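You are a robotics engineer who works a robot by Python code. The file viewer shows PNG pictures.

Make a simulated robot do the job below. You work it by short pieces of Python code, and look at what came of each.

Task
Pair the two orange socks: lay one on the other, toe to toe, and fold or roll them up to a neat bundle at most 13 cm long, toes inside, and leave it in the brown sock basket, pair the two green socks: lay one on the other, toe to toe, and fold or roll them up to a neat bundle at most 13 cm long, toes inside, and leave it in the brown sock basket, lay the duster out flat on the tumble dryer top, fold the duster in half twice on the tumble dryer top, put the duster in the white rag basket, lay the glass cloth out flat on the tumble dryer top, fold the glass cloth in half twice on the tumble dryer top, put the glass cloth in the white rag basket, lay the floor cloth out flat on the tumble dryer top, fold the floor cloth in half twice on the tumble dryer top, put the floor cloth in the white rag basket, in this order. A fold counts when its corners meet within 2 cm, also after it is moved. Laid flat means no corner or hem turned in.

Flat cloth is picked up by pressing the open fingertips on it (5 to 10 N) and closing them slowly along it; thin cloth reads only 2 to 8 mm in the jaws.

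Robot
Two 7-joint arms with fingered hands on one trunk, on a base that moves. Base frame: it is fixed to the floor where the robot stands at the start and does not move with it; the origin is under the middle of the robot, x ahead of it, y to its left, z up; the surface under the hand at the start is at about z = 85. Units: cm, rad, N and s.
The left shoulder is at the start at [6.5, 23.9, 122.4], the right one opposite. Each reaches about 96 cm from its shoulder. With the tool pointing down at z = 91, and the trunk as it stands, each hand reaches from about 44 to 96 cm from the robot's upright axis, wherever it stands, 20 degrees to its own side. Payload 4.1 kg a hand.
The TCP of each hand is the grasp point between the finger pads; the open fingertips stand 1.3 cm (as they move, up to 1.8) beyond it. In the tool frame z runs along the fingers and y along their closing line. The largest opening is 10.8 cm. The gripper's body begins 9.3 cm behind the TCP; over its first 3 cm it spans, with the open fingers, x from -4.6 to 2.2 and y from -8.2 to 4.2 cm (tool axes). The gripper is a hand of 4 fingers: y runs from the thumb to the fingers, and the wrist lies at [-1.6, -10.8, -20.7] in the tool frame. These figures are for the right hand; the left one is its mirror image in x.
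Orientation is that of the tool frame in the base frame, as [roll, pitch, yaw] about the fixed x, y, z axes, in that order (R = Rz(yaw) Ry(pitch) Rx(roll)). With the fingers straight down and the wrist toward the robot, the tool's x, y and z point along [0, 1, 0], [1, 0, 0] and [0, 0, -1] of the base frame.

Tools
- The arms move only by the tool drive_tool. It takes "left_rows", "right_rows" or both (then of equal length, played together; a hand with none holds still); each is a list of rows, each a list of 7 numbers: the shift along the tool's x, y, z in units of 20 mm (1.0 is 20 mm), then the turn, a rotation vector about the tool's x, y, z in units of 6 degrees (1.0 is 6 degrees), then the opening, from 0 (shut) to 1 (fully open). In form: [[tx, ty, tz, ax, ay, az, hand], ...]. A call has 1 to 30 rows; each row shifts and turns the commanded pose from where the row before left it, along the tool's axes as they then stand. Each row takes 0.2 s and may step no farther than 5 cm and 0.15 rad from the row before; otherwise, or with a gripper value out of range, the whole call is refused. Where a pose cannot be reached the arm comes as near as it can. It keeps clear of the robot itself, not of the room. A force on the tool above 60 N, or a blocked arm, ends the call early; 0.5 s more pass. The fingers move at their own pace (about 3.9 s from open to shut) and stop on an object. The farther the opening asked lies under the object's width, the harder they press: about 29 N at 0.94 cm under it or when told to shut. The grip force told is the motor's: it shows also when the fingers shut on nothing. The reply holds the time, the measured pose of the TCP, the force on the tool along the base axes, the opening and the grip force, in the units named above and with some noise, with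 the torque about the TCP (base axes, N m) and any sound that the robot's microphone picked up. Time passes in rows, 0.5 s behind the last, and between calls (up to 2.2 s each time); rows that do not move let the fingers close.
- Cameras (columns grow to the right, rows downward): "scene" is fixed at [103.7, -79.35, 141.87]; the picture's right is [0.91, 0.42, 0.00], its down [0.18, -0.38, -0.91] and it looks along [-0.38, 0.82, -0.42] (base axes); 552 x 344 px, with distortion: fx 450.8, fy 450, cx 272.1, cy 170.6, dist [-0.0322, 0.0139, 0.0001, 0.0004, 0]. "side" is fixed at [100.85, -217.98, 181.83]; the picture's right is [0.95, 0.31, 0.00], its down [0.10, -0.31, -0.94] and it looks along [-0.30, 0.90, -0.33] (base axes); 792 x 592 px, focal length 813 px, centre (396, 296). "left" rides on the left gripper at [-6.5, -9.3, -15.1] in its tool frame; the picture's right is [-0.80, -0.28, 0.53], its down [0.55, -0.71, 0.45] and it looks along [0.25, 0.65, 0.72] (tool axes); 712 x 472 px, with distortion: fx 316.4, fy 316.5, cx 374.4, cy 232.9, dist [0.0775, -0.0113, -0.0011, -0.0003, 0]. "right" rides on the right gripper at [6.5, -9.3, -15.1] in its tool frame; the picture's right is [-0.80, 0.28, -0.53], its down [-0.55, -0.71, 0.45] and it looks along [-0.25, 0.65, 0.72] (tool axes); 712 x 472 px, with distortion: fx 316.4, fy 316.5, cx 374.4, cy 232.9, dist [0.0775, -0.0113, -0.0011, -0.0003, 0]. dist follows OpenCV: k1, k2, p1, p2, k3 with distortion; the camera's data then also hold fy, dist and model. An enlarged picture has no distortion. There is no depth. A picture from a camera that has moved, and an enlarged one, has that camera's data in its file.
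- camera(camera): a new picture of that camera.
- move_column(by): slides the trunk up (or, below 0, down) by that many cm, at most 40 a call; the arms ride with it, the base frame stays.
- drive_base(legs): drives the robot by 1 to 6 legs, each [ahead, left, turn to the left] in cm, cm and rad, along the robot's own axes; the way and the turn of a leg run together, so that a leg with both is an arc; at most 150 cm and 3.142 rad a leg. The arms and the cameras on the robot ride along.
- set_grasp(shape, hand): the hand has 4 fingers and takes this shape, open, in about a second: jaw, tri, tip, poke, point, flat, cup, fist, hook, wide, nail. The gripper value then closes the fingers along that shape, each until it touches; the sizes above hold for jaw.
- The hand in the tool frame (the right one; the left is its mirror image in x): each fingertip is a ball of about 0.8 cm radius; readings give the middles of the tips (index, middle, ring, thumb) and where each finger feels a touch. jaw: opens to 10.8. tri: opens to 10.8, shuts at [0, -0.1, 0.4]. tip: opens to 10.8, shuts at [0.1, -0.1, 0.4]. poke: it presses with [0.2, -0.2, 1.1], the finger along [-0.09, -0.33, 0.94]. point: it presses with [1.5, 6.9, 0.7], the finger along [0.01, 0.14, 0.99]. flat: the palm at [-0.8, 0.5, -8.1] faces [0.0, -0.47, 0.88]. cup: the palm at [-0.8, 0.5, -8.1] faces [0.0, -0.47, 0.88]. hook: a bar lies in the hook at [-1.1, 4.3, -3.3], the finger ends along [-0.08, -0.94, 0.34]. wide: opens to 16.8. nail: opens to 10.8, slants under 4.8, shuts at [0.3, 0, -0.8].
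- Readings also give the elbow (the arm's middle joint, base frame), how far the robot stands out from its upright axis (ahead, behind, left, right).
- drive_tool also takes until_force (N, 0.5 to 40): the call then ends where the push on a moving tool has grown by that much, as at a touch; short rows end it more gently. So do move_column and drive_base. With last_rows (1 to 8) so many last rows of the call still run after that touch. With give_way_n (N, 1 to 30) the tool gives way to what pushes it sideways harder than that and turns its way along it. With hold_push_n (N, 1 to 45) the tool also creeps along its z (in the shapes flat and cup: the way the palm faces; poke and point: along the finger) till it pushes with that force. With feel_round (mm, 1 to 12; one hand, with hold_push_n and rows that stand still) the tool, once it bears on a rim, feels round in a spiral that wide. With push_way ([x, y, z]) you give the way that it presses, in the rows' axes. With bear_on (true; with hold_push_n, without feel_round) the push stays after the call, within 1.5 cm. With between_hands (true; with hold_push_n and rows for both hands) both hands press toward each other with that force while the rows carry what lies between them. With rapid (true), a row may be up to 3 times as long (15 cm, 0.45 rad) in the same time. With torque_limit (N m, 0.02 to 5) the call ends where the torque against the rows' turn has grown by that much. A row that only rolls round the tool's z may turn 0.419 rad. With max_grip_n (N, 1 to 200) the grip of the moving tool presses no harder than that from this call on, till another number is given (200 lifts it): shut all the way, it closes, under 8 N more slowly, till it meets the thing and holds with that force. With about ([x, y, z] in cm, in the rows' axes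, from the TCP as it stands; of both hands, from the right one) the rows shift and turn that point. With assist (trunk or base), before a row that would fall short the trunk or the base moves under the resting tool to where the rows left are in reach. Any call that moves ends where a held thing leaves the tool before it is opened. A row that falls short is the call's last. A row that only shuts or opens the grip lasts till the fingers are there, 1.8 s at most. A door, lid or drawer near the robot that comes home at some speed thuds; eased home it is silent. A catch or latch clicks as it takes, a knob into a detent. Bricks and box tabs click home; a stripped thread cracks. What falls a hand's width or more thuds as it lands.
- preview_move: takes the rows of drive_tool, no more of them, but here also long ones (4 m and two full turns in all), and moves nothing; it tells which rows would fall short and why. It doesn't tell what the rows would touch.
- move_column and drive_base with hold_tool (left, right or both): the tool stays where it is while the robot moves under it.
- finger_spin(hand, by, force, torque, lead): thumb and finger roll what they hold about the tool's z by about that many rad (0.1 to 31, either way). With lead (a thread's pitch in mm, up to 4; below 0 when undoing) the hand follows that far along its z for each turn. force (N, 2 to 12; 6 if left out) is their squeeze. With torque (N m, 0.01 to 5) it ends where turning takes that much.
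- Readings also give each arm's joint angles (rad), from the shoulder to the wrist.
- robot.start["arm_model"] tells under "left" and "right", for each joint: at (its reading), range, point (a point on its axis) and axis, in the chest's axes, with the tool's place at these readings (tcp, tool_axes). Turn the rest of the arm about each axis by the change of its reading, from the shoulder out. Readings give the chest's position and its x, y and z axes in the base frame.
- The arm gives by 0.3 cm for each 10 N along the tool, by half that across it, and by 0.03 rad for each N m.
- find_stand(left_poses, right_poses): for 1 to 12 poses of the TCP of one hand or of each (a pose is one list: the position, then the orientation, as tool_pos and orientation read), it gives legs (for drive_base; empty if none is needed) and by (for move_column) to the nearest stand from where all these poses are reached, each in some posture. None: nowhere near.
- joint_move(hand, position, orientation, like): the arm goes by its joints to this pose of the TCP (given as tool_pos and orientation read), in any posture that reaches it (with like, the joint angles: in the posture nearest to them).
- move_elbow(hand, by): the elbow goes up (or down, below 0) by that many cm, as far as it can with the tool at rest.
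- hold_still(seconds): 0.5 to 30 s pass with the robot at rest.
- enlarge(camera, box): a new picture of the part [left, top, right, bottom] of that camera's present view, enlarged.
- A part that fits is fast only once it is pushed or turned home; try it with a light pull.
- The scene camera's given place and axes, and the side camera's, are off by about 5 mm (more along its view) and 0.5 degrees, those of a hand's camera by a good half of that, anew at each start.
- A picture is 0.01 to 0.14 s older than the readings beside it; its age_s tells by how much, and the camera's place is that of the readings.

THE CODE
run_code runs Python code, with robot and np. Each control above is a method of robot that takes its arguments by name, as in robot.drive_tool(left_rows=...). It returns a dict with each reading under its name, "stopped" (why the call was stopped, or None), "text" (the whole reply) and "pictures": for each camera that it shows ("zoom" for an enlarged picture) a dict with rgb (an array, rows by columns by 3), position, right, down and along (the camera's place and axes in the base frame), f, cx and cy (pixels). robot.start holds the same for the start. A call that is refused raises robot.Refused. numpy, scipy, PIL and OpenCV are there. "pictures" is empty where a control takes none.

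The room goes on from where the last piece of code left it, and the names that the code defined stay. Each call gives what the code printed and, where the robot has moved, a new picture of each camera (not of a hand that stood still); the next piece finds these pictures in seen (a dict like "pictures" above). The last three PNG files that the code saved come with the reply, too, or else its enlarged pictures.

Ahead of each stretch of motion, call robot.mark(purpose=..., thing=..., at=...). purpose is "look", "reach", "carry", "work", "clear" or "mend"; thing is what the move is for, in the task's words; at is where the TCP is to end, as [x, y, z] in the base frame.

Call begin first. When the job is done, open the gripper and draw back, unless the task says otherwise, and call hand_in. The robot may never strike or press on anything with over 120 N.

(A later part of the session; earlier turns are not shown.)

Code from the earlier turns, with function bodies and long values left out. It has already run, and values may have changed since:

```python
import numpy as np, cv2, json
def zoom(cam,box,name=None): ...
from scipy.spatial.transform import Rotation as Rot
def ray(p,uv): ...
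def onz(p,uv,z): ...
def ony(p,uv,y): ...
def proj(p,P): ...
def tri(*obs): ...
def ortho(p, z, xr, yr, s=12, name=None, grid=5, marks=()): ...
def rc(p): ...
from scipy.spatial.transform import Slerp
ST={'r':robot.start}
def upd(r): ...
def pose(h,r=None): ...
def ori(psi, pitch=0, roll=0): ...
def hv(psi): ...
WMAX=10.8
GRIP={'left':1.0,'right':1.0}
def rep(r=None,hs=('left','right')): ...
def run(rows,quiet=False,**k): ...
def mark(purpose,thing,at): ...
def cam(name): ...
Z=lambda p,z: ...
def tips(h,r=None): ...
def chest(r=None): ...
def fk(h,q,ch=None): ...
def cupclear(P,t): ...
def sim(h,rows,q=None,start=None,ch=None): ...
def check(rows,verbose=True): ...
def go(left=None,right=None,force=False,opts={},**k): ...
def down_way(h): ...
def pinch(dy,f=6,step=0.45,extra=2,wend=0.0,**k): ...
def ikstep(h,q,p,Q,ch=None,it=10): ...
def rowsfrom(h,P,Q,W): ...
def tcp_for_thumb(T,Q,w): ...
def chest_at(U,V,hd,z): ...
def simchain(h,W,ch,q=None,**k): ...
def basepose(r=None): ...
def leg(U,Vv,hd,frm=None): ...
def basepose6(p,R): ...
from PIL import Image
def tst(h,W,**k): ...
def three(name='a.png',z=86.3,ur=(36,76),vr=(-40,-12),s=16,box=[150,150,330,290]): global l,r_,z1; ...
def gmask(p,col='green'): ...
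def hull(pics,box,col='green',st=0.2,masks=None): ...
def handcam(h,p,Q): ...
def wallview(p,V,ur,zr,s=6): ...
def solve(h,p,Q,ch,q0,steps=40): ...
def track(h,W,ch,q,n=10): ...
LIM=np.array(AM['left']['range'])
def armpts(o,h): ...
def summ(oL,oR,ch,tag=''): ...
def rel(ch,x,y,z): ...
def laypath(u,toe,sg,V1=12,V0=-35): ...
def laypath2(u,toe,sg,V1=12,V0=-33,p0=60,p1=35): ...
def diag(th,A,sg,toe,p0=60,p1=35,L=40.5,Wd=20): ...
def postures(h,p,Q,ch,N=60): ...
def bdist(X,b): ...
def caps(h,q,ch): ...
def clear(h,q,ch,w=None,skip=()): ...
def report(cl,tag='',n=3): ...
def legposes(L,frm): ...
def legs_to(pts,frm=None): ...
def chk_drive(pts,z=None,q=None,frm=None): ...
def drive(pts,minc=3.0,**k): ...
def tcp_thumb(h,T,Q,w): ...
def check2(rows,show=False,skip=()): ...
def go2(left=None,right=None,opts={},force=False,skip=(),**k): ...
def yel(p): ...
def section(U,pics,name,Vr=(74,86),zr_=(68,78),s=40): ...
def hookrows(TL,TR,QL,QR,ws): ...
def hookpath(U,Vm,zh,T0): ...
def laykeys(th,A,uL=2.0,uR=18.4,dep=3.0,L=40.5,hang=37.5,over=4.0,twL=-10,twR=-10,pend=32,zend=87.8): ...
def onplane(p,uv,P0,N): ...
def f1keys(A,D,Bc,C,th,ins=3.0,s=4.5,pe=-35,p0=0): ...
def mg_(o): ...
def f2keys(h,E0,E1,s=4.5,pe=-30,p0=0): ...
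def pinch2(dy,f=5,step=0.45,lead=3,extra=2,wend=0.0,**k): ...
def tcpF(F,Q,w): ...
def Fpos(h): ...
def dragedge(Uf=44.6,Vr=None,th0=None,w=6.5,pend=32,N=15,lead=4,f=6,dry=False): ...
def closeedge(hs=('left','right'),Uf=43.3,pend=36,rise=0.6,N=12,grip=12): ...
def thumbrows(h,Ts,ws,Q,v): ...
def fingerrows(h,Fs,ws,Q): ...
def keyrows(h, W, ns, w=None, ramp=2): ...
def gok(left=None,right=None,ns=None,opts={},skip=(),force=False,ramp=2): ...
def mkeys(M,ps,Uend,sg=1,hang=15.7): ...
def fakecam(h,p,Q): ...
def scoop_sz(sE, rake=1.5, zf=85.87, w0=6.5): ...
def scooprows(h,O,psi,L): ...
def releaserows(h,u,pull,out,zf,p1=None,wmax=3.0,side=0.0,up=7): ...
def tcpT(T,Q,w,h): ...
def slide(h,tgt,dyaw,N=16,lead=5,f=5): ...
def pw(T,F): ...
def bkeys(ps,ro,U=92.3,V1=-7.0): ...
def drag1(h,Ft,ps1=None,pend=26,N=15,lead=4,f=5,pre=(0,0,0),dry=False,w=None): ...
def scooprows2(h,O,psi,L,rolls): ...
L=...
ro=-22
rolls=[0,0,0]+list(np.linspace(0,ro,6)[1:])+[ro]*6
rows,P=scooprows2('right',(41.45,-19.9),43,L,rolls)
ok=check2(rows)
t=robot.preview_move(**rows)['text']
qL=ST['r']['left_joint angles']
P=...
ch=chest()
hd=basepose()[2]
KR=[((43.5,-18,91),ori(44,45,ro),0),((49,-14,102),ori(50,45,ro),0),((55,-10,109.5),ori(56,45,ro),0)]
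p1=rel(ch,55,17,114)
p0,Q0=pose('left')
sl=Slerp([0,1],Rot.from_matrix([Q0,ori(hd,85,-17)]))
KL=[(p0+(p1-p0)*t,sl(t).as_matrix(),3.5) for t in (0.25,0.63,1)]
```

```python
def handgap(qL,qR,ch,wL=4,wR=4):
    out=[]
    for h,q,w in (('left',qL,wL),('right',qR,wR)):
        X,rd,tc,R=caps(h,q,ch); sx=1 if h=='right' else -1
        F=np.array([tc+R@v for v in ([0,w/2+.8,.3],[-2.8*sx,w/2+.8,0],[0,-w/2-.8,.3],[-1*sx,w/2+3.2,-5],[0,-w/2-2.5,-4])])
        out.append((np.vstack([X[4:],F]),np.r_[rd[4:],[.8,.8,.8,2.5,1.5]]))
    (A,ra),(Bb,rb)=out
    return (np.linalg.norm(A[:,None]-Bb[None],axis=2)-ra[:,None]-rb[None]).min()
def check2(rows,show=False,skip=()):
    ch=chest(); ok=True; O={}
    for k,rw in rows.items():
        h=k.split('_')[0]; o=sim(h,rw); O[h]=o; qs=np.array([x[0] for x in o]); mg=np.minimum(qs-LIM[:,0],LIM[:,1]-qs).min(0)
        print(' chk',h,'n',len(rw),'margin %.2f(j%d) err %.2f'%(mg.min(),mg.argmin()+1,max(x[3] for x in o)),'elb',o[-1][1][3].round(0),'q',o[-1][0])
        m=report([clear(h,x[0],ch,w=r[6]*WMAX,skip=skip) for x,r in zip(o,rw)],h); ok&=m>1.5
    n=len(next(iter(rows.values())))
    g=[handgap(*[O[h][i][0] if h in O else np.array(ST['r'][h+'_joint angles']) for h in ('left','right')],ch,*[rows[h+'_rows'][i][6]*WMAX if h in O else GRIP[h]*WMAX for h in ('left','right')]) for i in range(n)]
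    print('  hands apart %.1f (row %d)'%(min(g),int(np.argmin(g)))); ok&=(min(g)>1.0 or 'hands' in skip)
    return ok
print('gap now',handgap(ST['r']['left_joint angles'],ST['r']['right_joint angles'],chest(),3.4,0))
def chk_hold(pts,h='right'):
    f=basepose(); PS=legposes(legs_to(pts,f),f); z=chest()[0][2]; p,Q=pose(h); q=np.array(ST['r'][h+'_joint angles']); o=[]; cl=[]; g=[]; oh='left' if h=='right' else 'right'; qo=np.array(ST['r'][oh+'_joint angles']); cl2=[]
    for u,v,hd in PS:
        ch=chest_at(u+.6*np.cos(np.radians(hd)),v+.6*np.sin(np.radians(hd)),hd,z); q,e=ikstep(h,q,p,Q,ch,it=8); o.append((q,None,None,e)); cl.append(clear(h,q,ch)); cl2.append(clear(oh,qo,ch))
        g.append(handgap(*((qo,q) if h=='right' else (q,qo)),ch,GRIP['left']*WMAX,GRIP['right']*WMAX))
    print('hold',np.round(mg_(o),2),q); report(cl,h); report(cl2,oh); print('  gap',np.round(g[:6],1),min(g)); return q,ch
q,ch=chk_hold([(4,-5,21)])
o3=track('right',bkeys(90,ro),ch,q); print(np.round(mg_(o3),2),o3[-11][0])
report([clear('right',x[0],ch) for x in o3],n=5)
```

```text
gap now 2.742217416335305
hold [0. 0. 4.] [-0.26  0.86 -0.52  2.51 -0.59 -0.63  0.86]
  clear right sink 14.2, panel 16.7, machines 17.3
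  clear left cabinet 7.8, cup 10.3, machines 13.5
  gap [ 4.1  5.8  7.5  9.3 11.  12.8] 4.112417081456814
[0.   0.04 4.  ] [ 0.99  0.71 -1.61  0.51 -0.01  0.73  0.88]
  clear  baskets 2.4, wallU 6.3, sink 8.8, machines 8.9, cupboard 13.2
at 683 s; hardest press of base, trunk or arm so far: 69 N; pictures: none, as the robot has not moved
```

```python
mark('carry','duster',(71,-9,108.5))
p1=pose('left')[0]+[-4,12,0]
r=gok(left=[((pose('left')[0]+p1)/2+[-0.5,1,0.5],pose('left')[1],3.5),(p1,pose('left')[1],3.5)],right=[((62,-10.5,109),ori(59,45,ro),0),((71,-9,108.5),ori(66,45,ro),0)],ns=[4,4])
if r and not r['stopped']:
    q,ch=chk_hold([(4,-5,21)])
    o3=track('right',bkeys(90,ro)[1:],ch,q); print(np.round(mg_(o3),2),o3[-11][0])
```

```text
chk left n 10 margin 0.42(j7) err 0.00 elb [ 31.  44. 125.] q [ 0.5   1.37 -1.45  2.06 -1.65 -1.47  2.58]
  clear left cup 10.5, machines 13.4, panel 15.7
 chk right n 10 margin 0.41(j4) err 0.00 elb [ 32. -49. 111.] q [ 0.86  0.37 -1.06  1.58  0.23 -0.2   0.43]
  clear right sink 14.6, machines 18.1, panel 18.2
  hands apart 2.9 (row 0)
  step 2.4 cm 1.8 deg
left p [ 54.07   5.8  113.97] psi -12.9 z [ 0.87 -0.49 -0.09] w 3.37 gf 0.0 F [-2.   -1.21 -0.1 ] elb [ 32.  44. 125.] q [ 0.51  1.37 -1.46  2.07 -1.64 -1.48  2.58]
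right p [ 70.95  -8.87 108.49] psi 66.1 z [ 0.61  0.45 -0.65] w 0.0 gf 12.2 F [-1.36 -0.04 -3.8 ] elb [ 32. -49. 110.] q [ 0.85  0.37 -1.05  1.58  0.23 -0.21  0.41]
hold [0.   0.39 4.  ] [ 0.05  0.93 -0.4   2.13  0.03 -0.28  0.56]
  clear right sink 12.4, machines 16.1, panel 18.0
  clear left cabinet 5.0, cup 11.0, machines 14.7
  gap [19.8 21.5 23.1 24.7 26.4 28.1] 19.81102478671909
[0.   0.47 4.  ] [ 1.05  0.74 -1.83  0.6   0.26  0.69  0.78]
at 686 s; hardest press of base, trunk or arm so far: 69 N; pictures: scene, right, left, side
```

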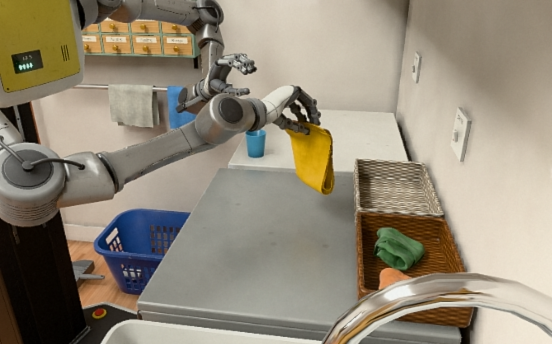

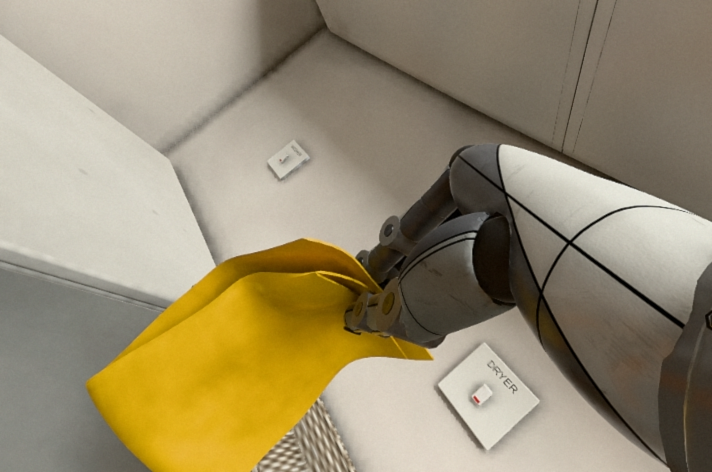

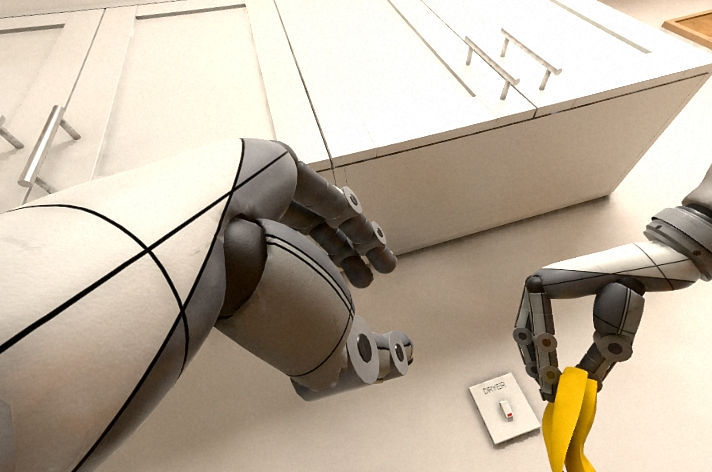

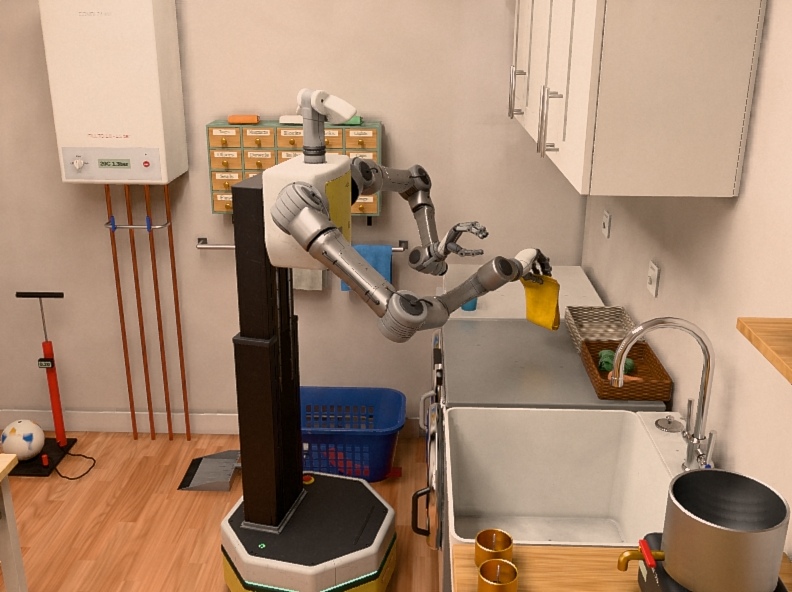

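```python
pts=[(4.5,-7.5,22)]
q,ch=chk_hold(pts)
o3=track('right',bkeys(90,ro)[1:],ch,q); print(np.round(mg_(o3),2),o3[-11][0],min(x[0][3] for x in o3))
if mg_(o3)[0]<0.1:
    mark('carry','duster',pose('right')[0])
    t0=ST['r']['time']; r=upd(robot.drive_base(legs=legs_to(pts),hold_tool='right')); print(np.round(basepose(),1),r['time']-t0,r['stopped']); rep()
    a=rc(zoom('scene',[270,80,440,230],'a.png')); b=rc(zoom('side',[490,230,650,380],'b.png')); print(a['rgb'].shape,b['rgb'].shape)
```

```text
hold [0.   0.37 4.  ] [ 0.06  0.88 -0.41  2.15 -0.01 -0.34  0.56]
  clear right sink 11.4, machines 15.2, panel 17.3
  clear left cabinet 7.6, cup 11.0, machines 14.7
  gap [19.7 21.4 23.  24.5 26.1 27.7] 19.74766405707709
[0.   0.45 4.  ] [ 1.06  0.76 -1.82  0.69  0.28  0.6   0.76] 0.6896881762513695
[ 5.2 -8.  21.6] 6.300000000000068 None
left p [ 39.95  36.07 113.99] psi 20.7 z [ 0.99  0.08 -0.09] w 3.37 gf 0.0 F [-0.29 -2.52  0.9 ] elb [  0.  55. 125.] q [ 0.52  1.37 -1.46  2.06 -1.64 -1.48  2.58]
right p [ 70.88  -9.29 108.45] psi 65.8 z [ 0.61  0.45 -0.66] w 0.0 gf 12.0 F [ 0.32  1.16 -2.3 ] elb [ 35. -52. 108.] q [ 0.06  0.89 -0.41  2.15 -0.02 -0.34  0.58]
(347, 552, 3) (592, 792, 3)
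at 693 s; hardest press of base, trunk or arm so far: 69 N; pictures: scene, right, left, side, a.png, b.png
```

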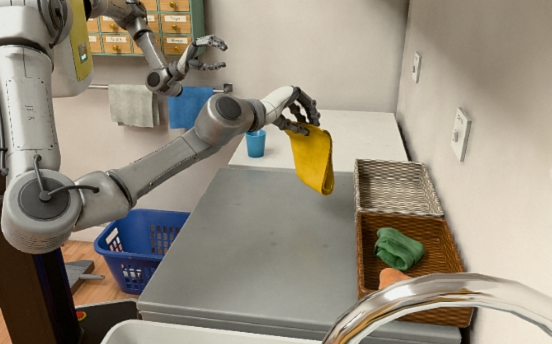

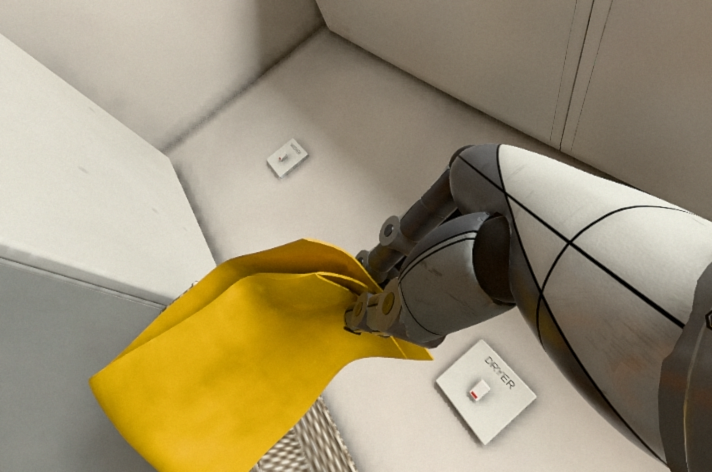

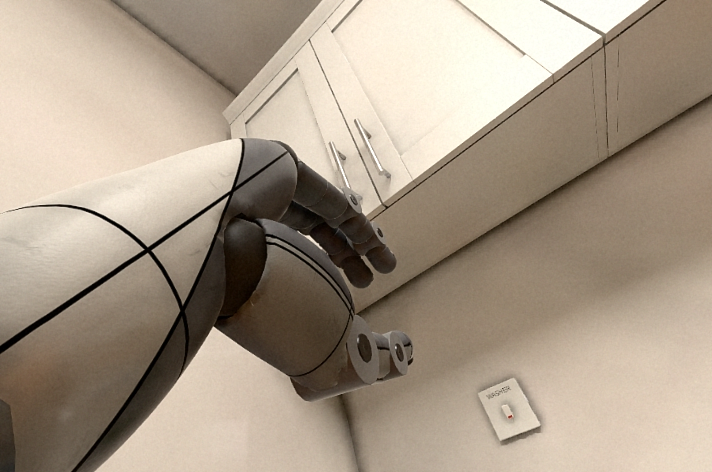

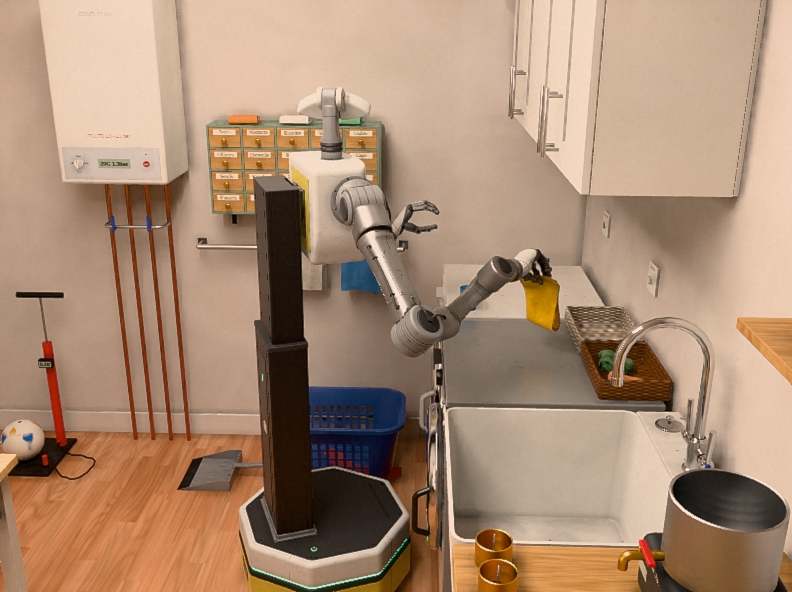

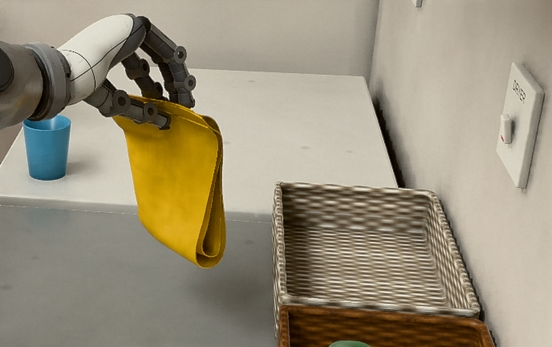

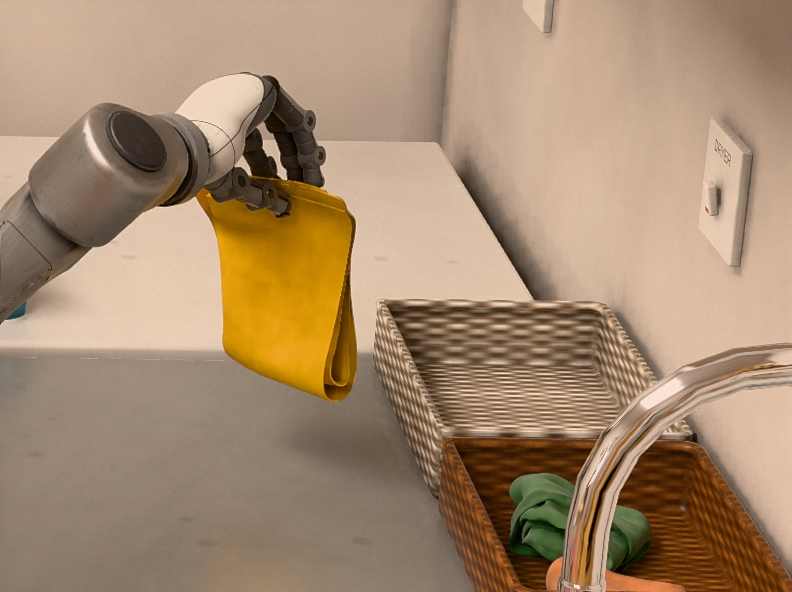

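```python
r_=cam('right'); p,Q=pose('right'); u=hv(66); n=hv(66-90)
X,e=tri((r_,(90,378)),(a,(141,222)),(b,(224,350))); d=X-p; print(X,e,'along',d@u,'right',d@n,'dz',d[2])
# far (free-side) lower corner, in the plane square to u through X
for pic,uv in ((a,(207,267)),(b,(338,401))):
    o,v=ray(pic,uv); Y=o+v*((X+u*1.0-o)@u)/(v@u); d=Y-p; print(Y,'along',d@u,'right',d@n,'dz',d[2])
# basket rim corners
for uv in ((276,183),(435,191),(279,306),(480,311)): print(onz(a,uv,91.2))
```

```text
[68.1  -2.53 93.21] [0.03, 0.63, 0.65] along 5.043894550672763 right -5.290225424093065 dz -15.23960467570349
[75.9  -4.91 88.92] along 6.043894550672763 right 2.801567242888074 dz -19.532132326013198
[76.37 -5.12 90.75] along 6.043894550672751 right 3.321732436277508 dz -17.698178781517797
[83.19 13.91 91.2 ]
[102.04  14.52  91.2 ]
[ 83.29 -16.06  91.2 ]
[102.24 -13.95  91.2 ]
at 693 s; hardest press of base, trunk or arm so far: 69 N; pictures: none, as the robot has not moved
```

```python
K=[((80,-3,111.5),ori(76,44,ro),0),((91.5,4,111),ori(88,43,ro),0),((93,5.6,104.5),ori(90,42,ro),0)]
mark('carry','duster',K[-1][0])
r=gok(right=K,ns=[4,5,4])
a=rc(zoom('scene',[300,80,470,230],'a.png')); b=rc(zoom('side',[520,230,680,380],'b.png'))
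```

```text
chk right n 15 margin 0.38(j4) err 0.00 elb [ 58. -32. 122.] q [ 1.09  0.76 -1.48  0.88  0.51  0.63  0.64]
  clear right wallU 5.7, sink 12.3, cupboard 12.4
  hands apart 50.0 (row 0)
  step 3.1 cm 2.5 deg
right p [ 93.08   5.58 104.46] psi 90.1 z [ 0.37  0.62 -0.69] w 0.0 gf 11.9 F [ 1.8  -0.61 -1.4 ] elb [ 58. -32. 122.] q [ 1.07  0.76 -1.46  0.88  0.48  0.63  0.65]
at 697 s; hardest press of base, trunk or arm so far: 69 N; pictures: scene, right, side, a.png, b.png
```

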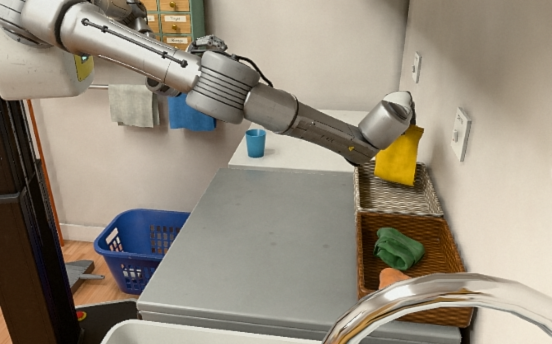

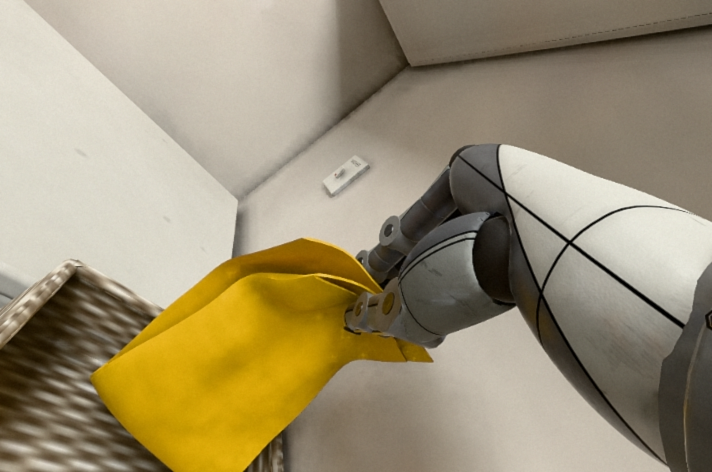

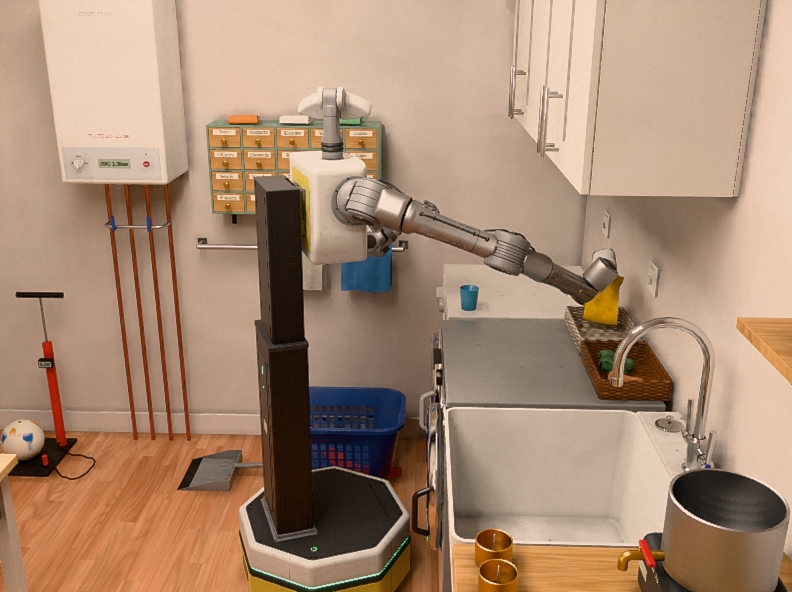

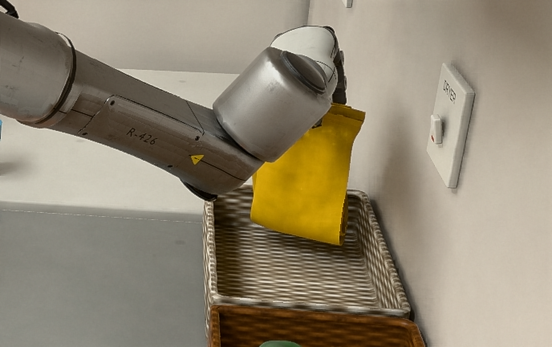

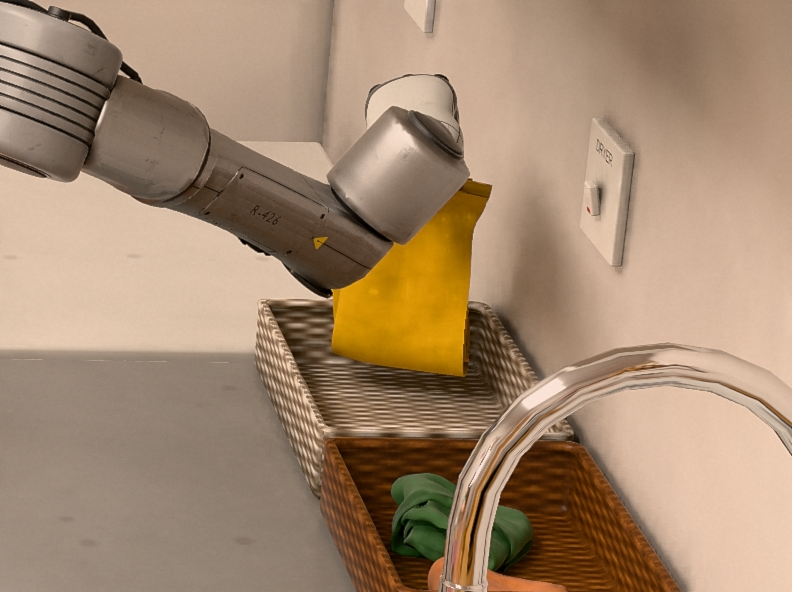

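```python
r_=cam('right')
X,e=tri((r_,(91,376)),(a,(251,221)),(b,(332,353))); print(X,e)
print(ony(a,(342,245),X[1]-1),ony(b,(465,376),X[1]-1))
U=93.0
K=[((U,4.8,102.0),ori(90,42,ro),0),((U,1.5,99.6),ori(90,40,ro),0),((U,-2.2,96.0),ori(90,32,ro),0),((U,-5,92.0),ori(90,22,ro),0),((U,-6.8,88.7),ori(90,14,ro),0)]
rows=keyrows('right',K,[3,3,3,3,3]); o=sim('right',rows['right_rows']); ch=chest()
print([round(clear('right',x[0],ch)['baskets'],1) for x in o]); print([x[1][5].round(0) for x in o[::3]])
if min(clear('right',x[0],ch)['baskets'] for x in o)>1.5 and abs(X[1]-10)<2.5:
    mark('carry','duster',K[-1][0]); r=gok(right=K,ns=[3,3,3,3,3])
    a=rc(zoom('scene',[300,110,470,240],'a.png')); b=rc(zoom('side',[530,250,670,370],'b.png'))
```

```text
[88.14 10.52 88.49] [0.16, 0.62, 0.57]
[99.35  9.52 86.21] [98.42  9.52 87.54]
[np.float64(12.8), np.float64(12.2), np.float64(11.4), np.float64(10.7), np.float64(10.1), np.float64(9.5), np.float64(8.8), np.float64(8.4), np.float64(7.8), np.float64(7.2), np.float64(6.6), np.float64(6.1), np.float64(5.3), np.float64(4.3), np.float64(3.4), np.float64(2.9), np.float64(2.6)]
[array([ 87., -16., 112.]), array([ 87., -17., 110.]), array([ 87., -20., 108.]), array([ 87., -22., 107.]), array([ 87., -23., 107.]), array([ 87., -23., 106.])]
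 chk right n 17 margin 0.62(j4) err 0.00 elb [ 58. -32. 120.] q [ 1.06  0.74 -1.81  0.65  0.31  0.64  0.74]
  clear right baskets 2.6, wallU 5.7, machines 9.1
  hands apart 56.6 (row 3)
  step 1.8 cm 3.3 deg
right p [93.08 -6.81 88.85] psi 89.9 z [ 0.37  0.22 -0.9 ] w 0.0 gf 12.1 F [ 0.45 -0.23  0.  ] elb [ 57. -32. 120.] q [ 1.05  0.73 -1.79  0.64  0.28  0.65  0.76]
at 701 s; hardest press of base, trunk or arm so far: 69 N; pictures: scene, right, side, a.png, b.png
```

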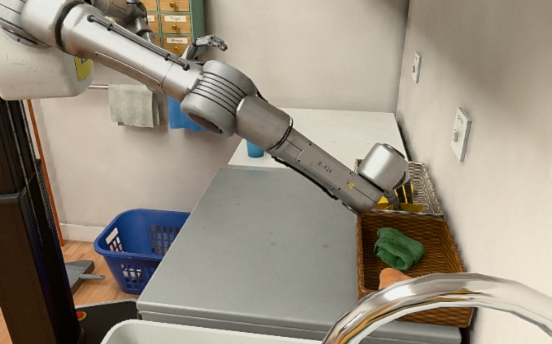

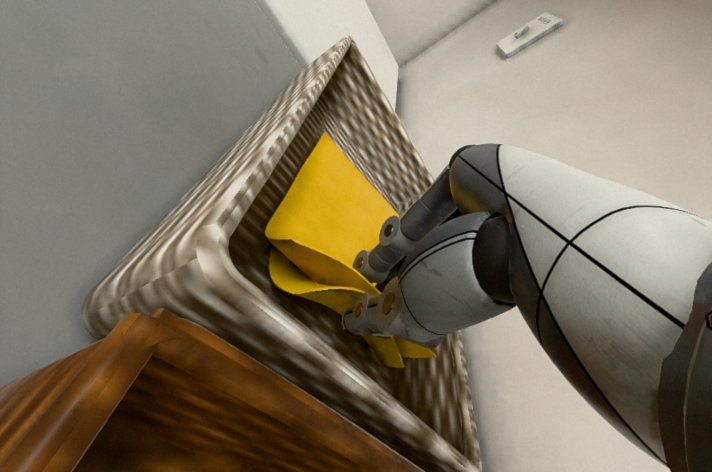

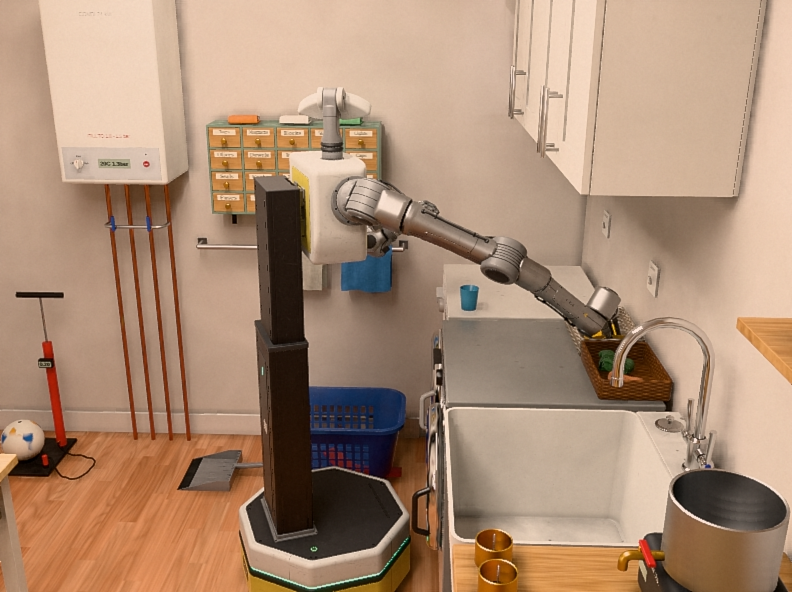

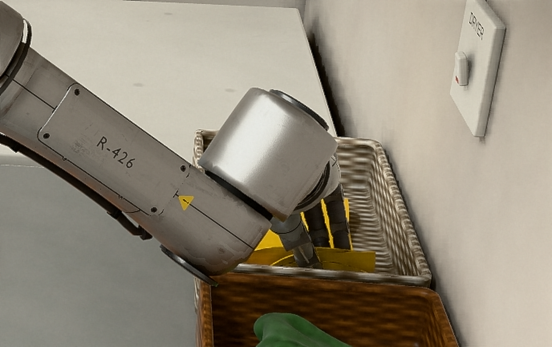

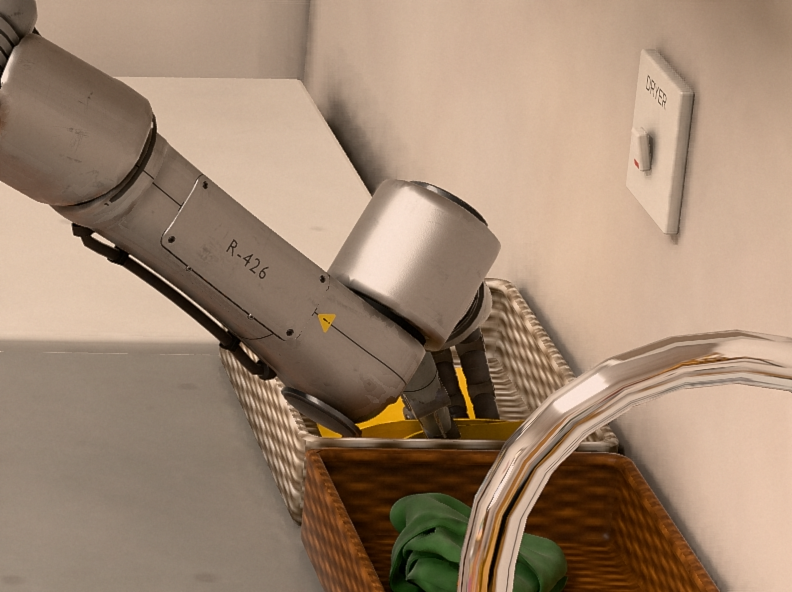

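```python
r_=cam('right')
for uv in ((229,245),(300,318),(400,400),(205,235),(350,37)): print(uv,onz(r_,uv,91.2))
print('closed end',onz(r_,(325,131),87.5)); print(tips('right'))
C=np.array([[87.5,-9.5,86.3],[98.3,-9.5,86.3],[88,9,87],[98.5,9,87]])
for p,ps,pi,rr in (((86,-14,102),45,0,-15),((84,-15,103),30,5,-15),((86,-17,101),35,0,-10),((88,-14,100),40,-5,-15),((83,-12,104),20,0,-10)):
    fc=fakecam('right',p,ori(ps,pi,rr)); o=track('right',[((93,-7.5,98),ori(88,6,ro)),(p,ori(ps,pi,rr))],chest(),ST['r']['right_joint angles'])
    print(p,ps,proj(fc,C).round(0).tolist(),np.round(mg_(o),2),fc['position'].round(0))
```

```text
(229, 245) [ 83.69 -12.75  91.2 ]
(300, 318) [ 86.62 -13.13  91.2 ]
(400, 400) [ 92.54 -13.07  91.2 ]
(205, 235) [ 83.08 -12.98  91.2 ]
(350, 37) [82.82 13.43 91.2 ]
closed end [86.41  5.51 87.5 ]
[[92.33 -6.34 88.13]
 [94.2  -6.37 88.71]
 [95.62 -6.8  89.95]
 [93.34 -8.16 87.91]]
(86, -14, 102) 45 [[252.0, 275.0], [336.0, 262.0], [223.0, 96.0], [308.0, 121.0]] [0.  0.1 3. ] [ 72. -13. 115.]
(84, -15, 103) 30 [[237.0, 272.0], [313.0, 240.0], [152.0, 90.0], [248.0, 101.0]] [0.   0.35 3.  ] [ 70. -11. 115.]
(86, -17, 101) 35 [[246.0, 251.0], [331.0, 227.0], [176.0, 68.0], [274.0, 84.0]] [0.   0.11 3.  ] [ 73. -15. 115.]
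(88, -14, 100) 40 [[246.0, 263.0], [340.0, 243.0], [199.0, 56.0], [302.0, 83.0]] [0. 0. 3.] [ 75. -11. 114.]
(83, -12, 104) 20 [[269.0, 289.0], [332.0, 240.0], [156.0, 128.0], [246.0, 110.0]] [0.   0.14 3.  ] [ 71.  -7. 118.]
at 701 s; hardest press of base, trunk or arm so far: 69 N; pictures: none, as the robot has not moved
```

```python
p,Q=pose('right'); F=p+0.8*Q[:,1]+0.4*Q[:,2]; print(F)
Fs=[F+d for d in np.array([(0,0,-0.1),(0,0,-0.1),(0,0,0),(0,0,0.2),(0,0,0.5),(0,0,0.7),(0,-0.1,1.1),(0,-0.3,2.0),(0,-0.6,3.5),(-0.2,-0.9,5.5),(-0.6,-1.3,7.8)])]
ws=[1.3,1.7,2.1,2.5,2.8,2.8,2.8,2.8,3,3.2,3.5]; pis=[12,10,8,6,5,4,4,4,4,4,4]
Qs=[ori(90,a,ro) for a in pis]; P=[tcpF(f,q,w) for f,w,q in zip(Fs,ws,Qs)]
# on, in the same flow, back over the dryer
pe,Qe=np.array([84,-15,103.]),ori(30,5,-15); sl=Slerp([0,1],Rot.from_matrix([Qs[-1],Qe]))
ts=[0.08,0.2,0.33,0.46,0.59,0.72,0.84,0.94,1]; ps_=P[-1]
for t in ts:
    P.append(Z(ps_+(pe-ps_)*t,ps_[2]+(pe[2]-ps_[2])*(1-(1-t)**3))); Qs.append(sl(t).as_matrix()); ws.append(3.8)
rows=rowsfrom('right',P,Qs,ws); print(np.abs(np.array(rows['right_rows']))[:,:6].max(0))
ok=check2(rows); t=robot.preview_move(**rows)['text']; print(t[:80])
if ok and 'every row' in t:
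    mark('clear','duster',pe); r=run(rows)
    a=rc(zoom('right',[120,60,400,320],'a.png')); b=rc(zoom('scene',[340,140,460,230],'b.png'))
    Image.fromarray(ortho(cam('right'),86.4,(80,104),(-17,17),24)).save('c.png')
```

```text
[93.23 -5.95 88.68]
[0.28 0.58 1.15 0.39 0.04 1.23]
 chk right n 20 margin 0.27(j3) err 0.00 elb [ 57. -41. 144.] q [ 1.67  1.17 -2.3   1.83  0.38 -0.63  1.68]
  clear right cupboard 0.5, baskets 2.6, wallU 5.8
  hands apart 52.7 (row 19)
every row is in reach
right fingertips at the last pose, as now bent (base frame
at 701 s; hardest press of base, trunk or arm so far: 69 N; pictures: scene, side
```

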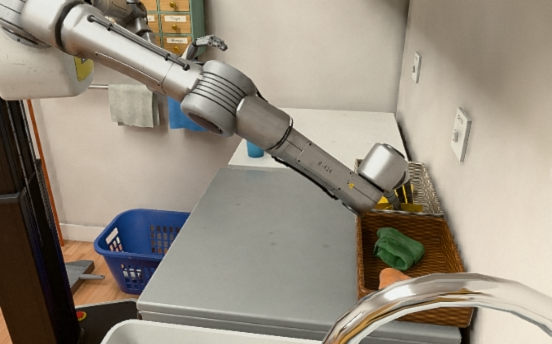

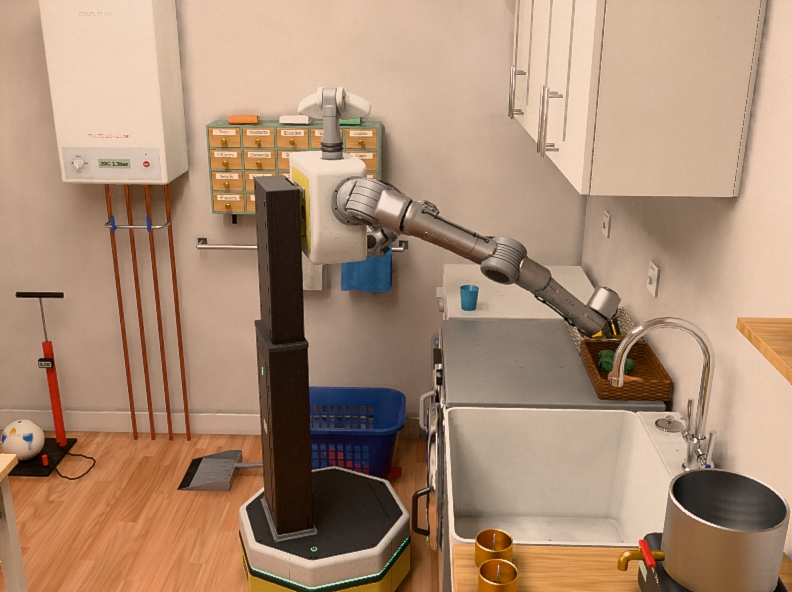

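```python
P0,Q0s,ws0=P[:11],Qs[:11],ws[:11]
def wayout(pe,Qe,ts=[0.08,0.2,0.33,0.46,0.59,0.72,0.84,0.94,1]):
    P=list(P0);Qs=list(Q0s);ws=list(ws0); sl=Slerp([0,1],Rot.from_matrix([Qs[-1],Qe])); ps_=P[-1]; pe=np.array(pe,float)
    for t in ts:
        P.append(Z(ps_+(pe-ps_)*t,ps_[2]+(pe[2]-ps_[2])*(1-(1-t)**3))); Qs.append(sl(t).as_matrix()); ws.append(3.8)
    return rowsfrom('right',P,Qs,ws)
for pe,ps,pi,rr in (((86,-14,99),45,15,-20),((85,-14,99),35,20,-20),((86,-16,99),40,15,-25),((88,-12,98),50,12,-25),((84,-13,99),30,25,-15)):
    Qe=ori(ps,pi,rr); rows=wayout(pe,Qe); fc=fakecam('right',pe,Qe); print(pe,ps,pi,proj(fc,C).round(0).tolist(),fc['position'].round(0)); check2(rows)
```

```text
(86, -14, 99) 45 15 [[232.0, 294.0], [316.0, 280.0], [187.0, 99.0], [274.0, 136.0]] [ 69. -15. 108.]
 chk right n 20 margin 0.59(j3) err 0.00 elb [ 54. -47. 130.] q [ 1.04  1.22 -1.59  1.71  0.02 -0.57  1.37]
  clear right baskets 2.6, wallU 5.8, cupboard 6.6
  hands apart 55.4 (row 19)
(85, -14, 99) 35 20 [[224.0, 302.0], [300.0, 272.0], [132.0, 94.0], [231.0, 125.0]] [ 68. -12. 107.]
 chk right n 20 margin 0.59(j3) err 0.00 elb [ 53. -48. 126.] q [ 0.89  1.17 -1.43  1.78 -0.05 -0.82  1.44]
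  clear right baskets 2.6, wallU 5.8, cupboard 7.0
  hands apart 52.6 (row 19)
(86, -16, 99) 40 15 [[210.0, 260.0], [294.0, 247.0], [147.0, 41.0], [246.0, 92.0]] [ 69. -14. 107.]
 chk right n 20 margin 0.59(j3) err 0.00 elb [ 54. -47. 130.] q [ 1.04  1.22 -1.62  1.75  0.   -0.75  1.4 ]
  clear right baskets 2.6, wallU 5.8, cupboard 6.6
  hands apart 54.9 (row 19)
(88, -12, 98) 50 12 [[222.0, 303.0], [315.0, 293.0], [202.0, 85.0], [289.0, 134.0]] [ 71. -13. 107.]
 chk right n 20 margin 0.59(j3) err 0.00 elb [ 56. -44. 130.] q [ 1.14  1.14 -1.71  1.61  0.05 -0.54  1.31]
  clear right baskets 2.6, wallU 5.8, cupboard 6.7
  hands apart 54.9 (row 19)
(84, -13, 99) 30 25 [[237.0, 328.0], [304.0, 288.0], [119.0, 136.0], [218.0, 152.0]] [ 67. -11. 107.]
 chk right n 20 margin 0.59(j3) err 0.00 elb [ 51. -48. 121.] q [ 0.72  1.12 -1.21  1.79 -0.14 -0.86  1.45]
  clear right baskets 2.6, wallU 5.8, cupboard 7.1
  hands apart 51.2 (row 19)
at 701 s; hardest press of base, trunk or arm so far: 69 N; pictures: none, as the robot has not moved
```

```python
pe=(86,-14,99.5); rows=wayout(pe,ori(45,14,-20))
ok=check2(rows); t=robot.preview_move(**rows)['text']; print(t[:30])
if ok and 'every row' in t:
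    mark('clear','duster',pe); r=run(rows)
    a=rc(zoom('right',[150,80,370,330],'a.png')); b=rc(zoom('scene',[340,140,460,230],'b.png'))
    Image.fromarray(ortho(cam('right'),86.4,(80,104),(-17,17),24)).save('c.png')
```

```text
chk right n 20 margin 0.59(j3) err 0.00 elb [ 55. -47. 131.] q [ 1.1   1.23 -1.67  1.72  0.05 -0.56  1.39]
  clear right baskets 2.6, wallU 5.8, cupboard 6.2
  hands apart 55.3 (row 19)
every row is in reach
right fi
right p [ 85.8  -13.97  99.41] psi 45.3 z [ 0.41 -0.08 -0.91] w 3.7 gf 0.0 F [ 2.63  1.97 -3.3 ] elb [ 54. -47. 130.] q [ 1.07  1.22 -1.62  1.72  0.05 -0.57  1.35]
at 706 s; hardest press of base, trunk or arm so far: 69 N; pictures: scene, right, side, a.png, b.png, c.png
```

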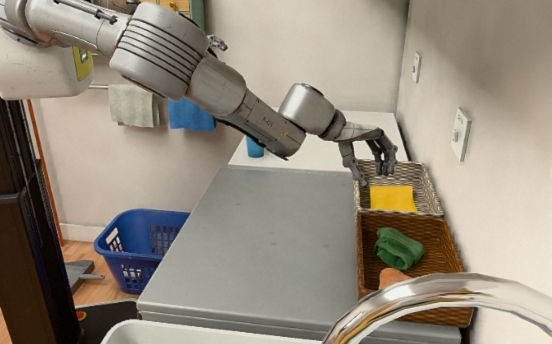

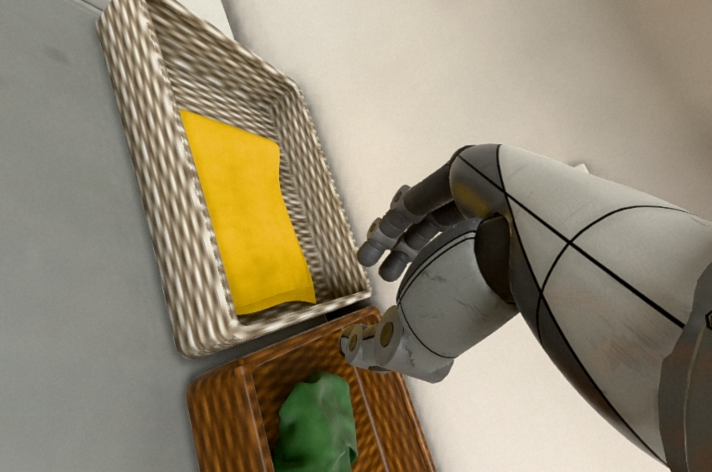

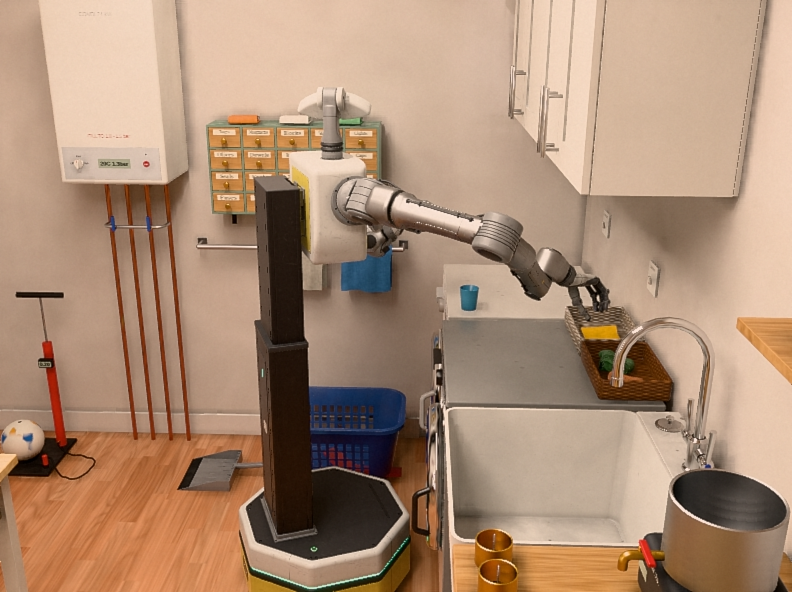

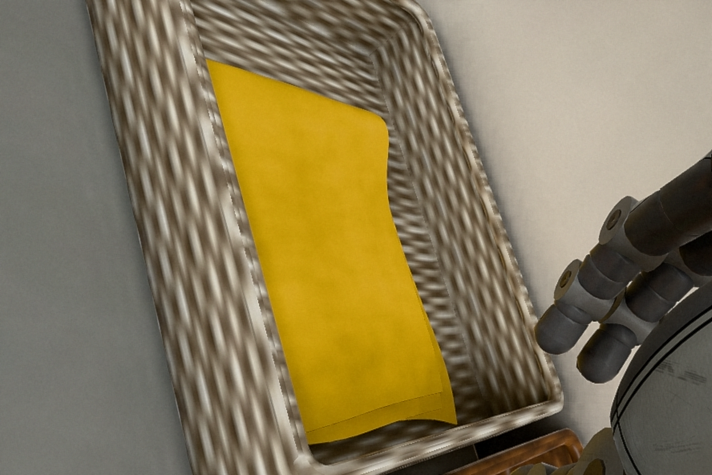

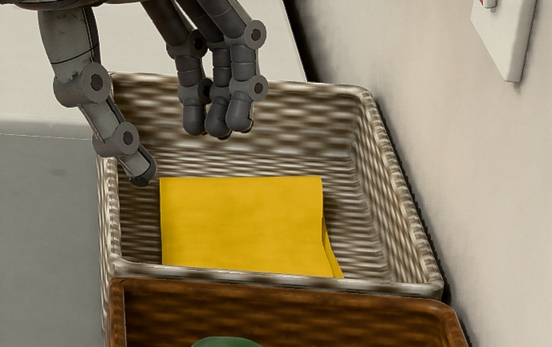

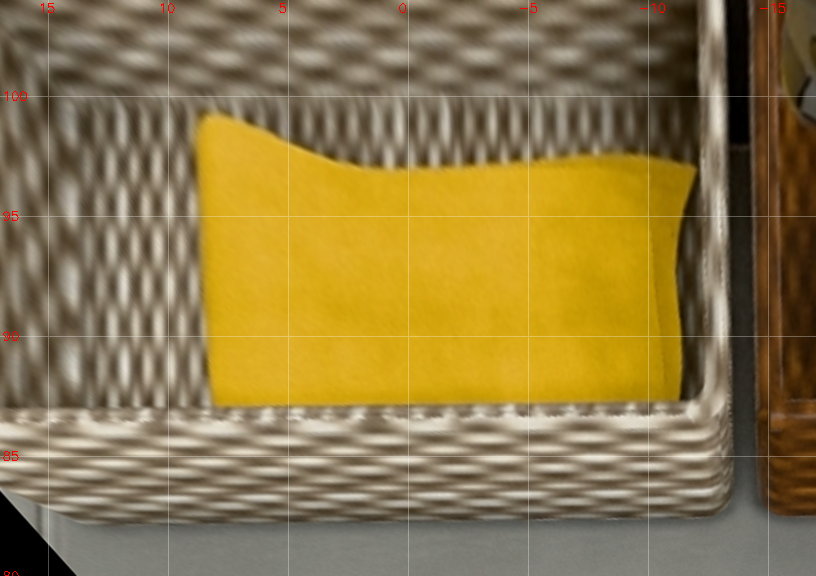

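```python
a=rc(zoom('right',[280,262,340,322]))
im=a['rgb'].astype(float); g=im[...,0]*0.5+im[...,1]*0.5
lo,hi=np.percentile(g[im[...,2]<60],[3,99.5]); G=np.clip((g-lo)/(hi-lo),0,1)*255
Image.fromarray(np.hstack([a['rgb'],np.repeat(G.astype(np.uint8)[...,None],3,2)])).save('a.png'); print(a['rgb'].shape)
Image.fromarray(ortho(a,86.2,(92,101),(-14,-5),80,grid=1)).save('b.png')
```

```text
(475, 712, 3)
at 706 s; hardest press of base, trunk or arm so far: 69 N; pictures: a.png, b.png
```

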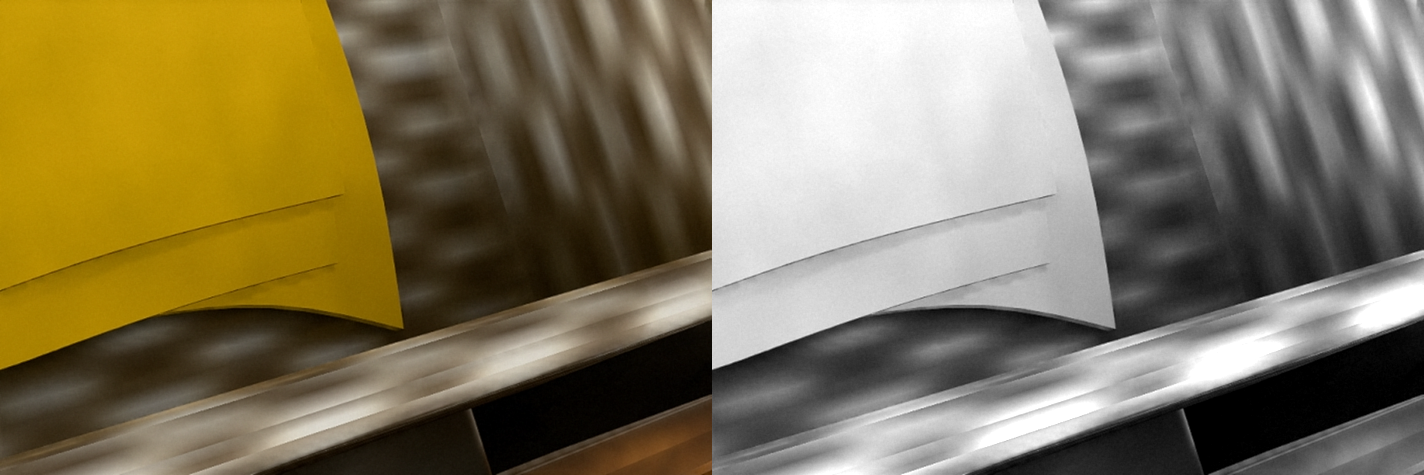

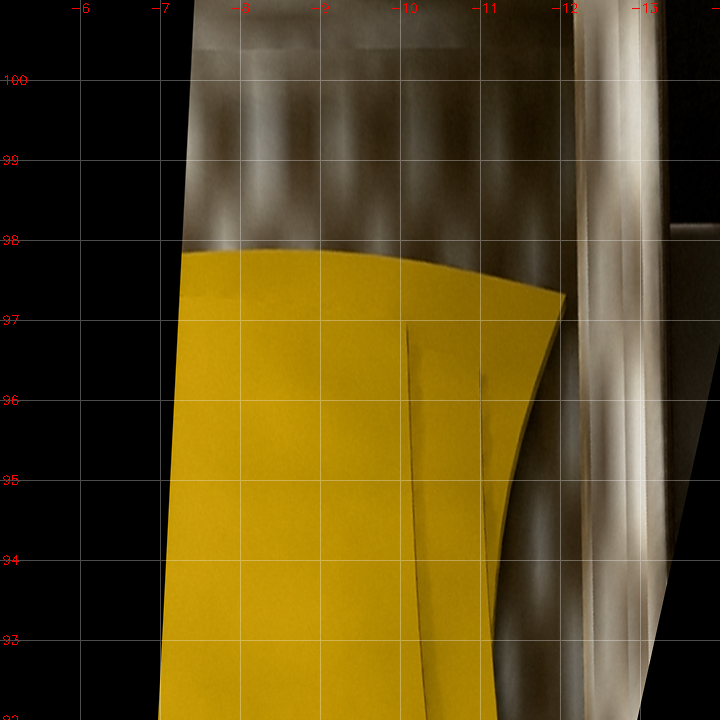

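```python
a0=a; r=upd(robot.hold_still(seconds=2))
a=rc(zoom('right',[280,262,340,322]))
Image.fromarray(np.hstack([ortho(a0,86.2,(92,101),(-14,-5),70,grid=1),ortho(a,86.2,(92,101),(-14,-5),70,grid=1)])).save('b.png')
a2=rc(zoom('right',[215,255,335,335],'a.png'))
```

```text
at 708 s; hardest press of base, trunk or arm so far: 69 N; pictures: scene, side, b.png, a.png
```

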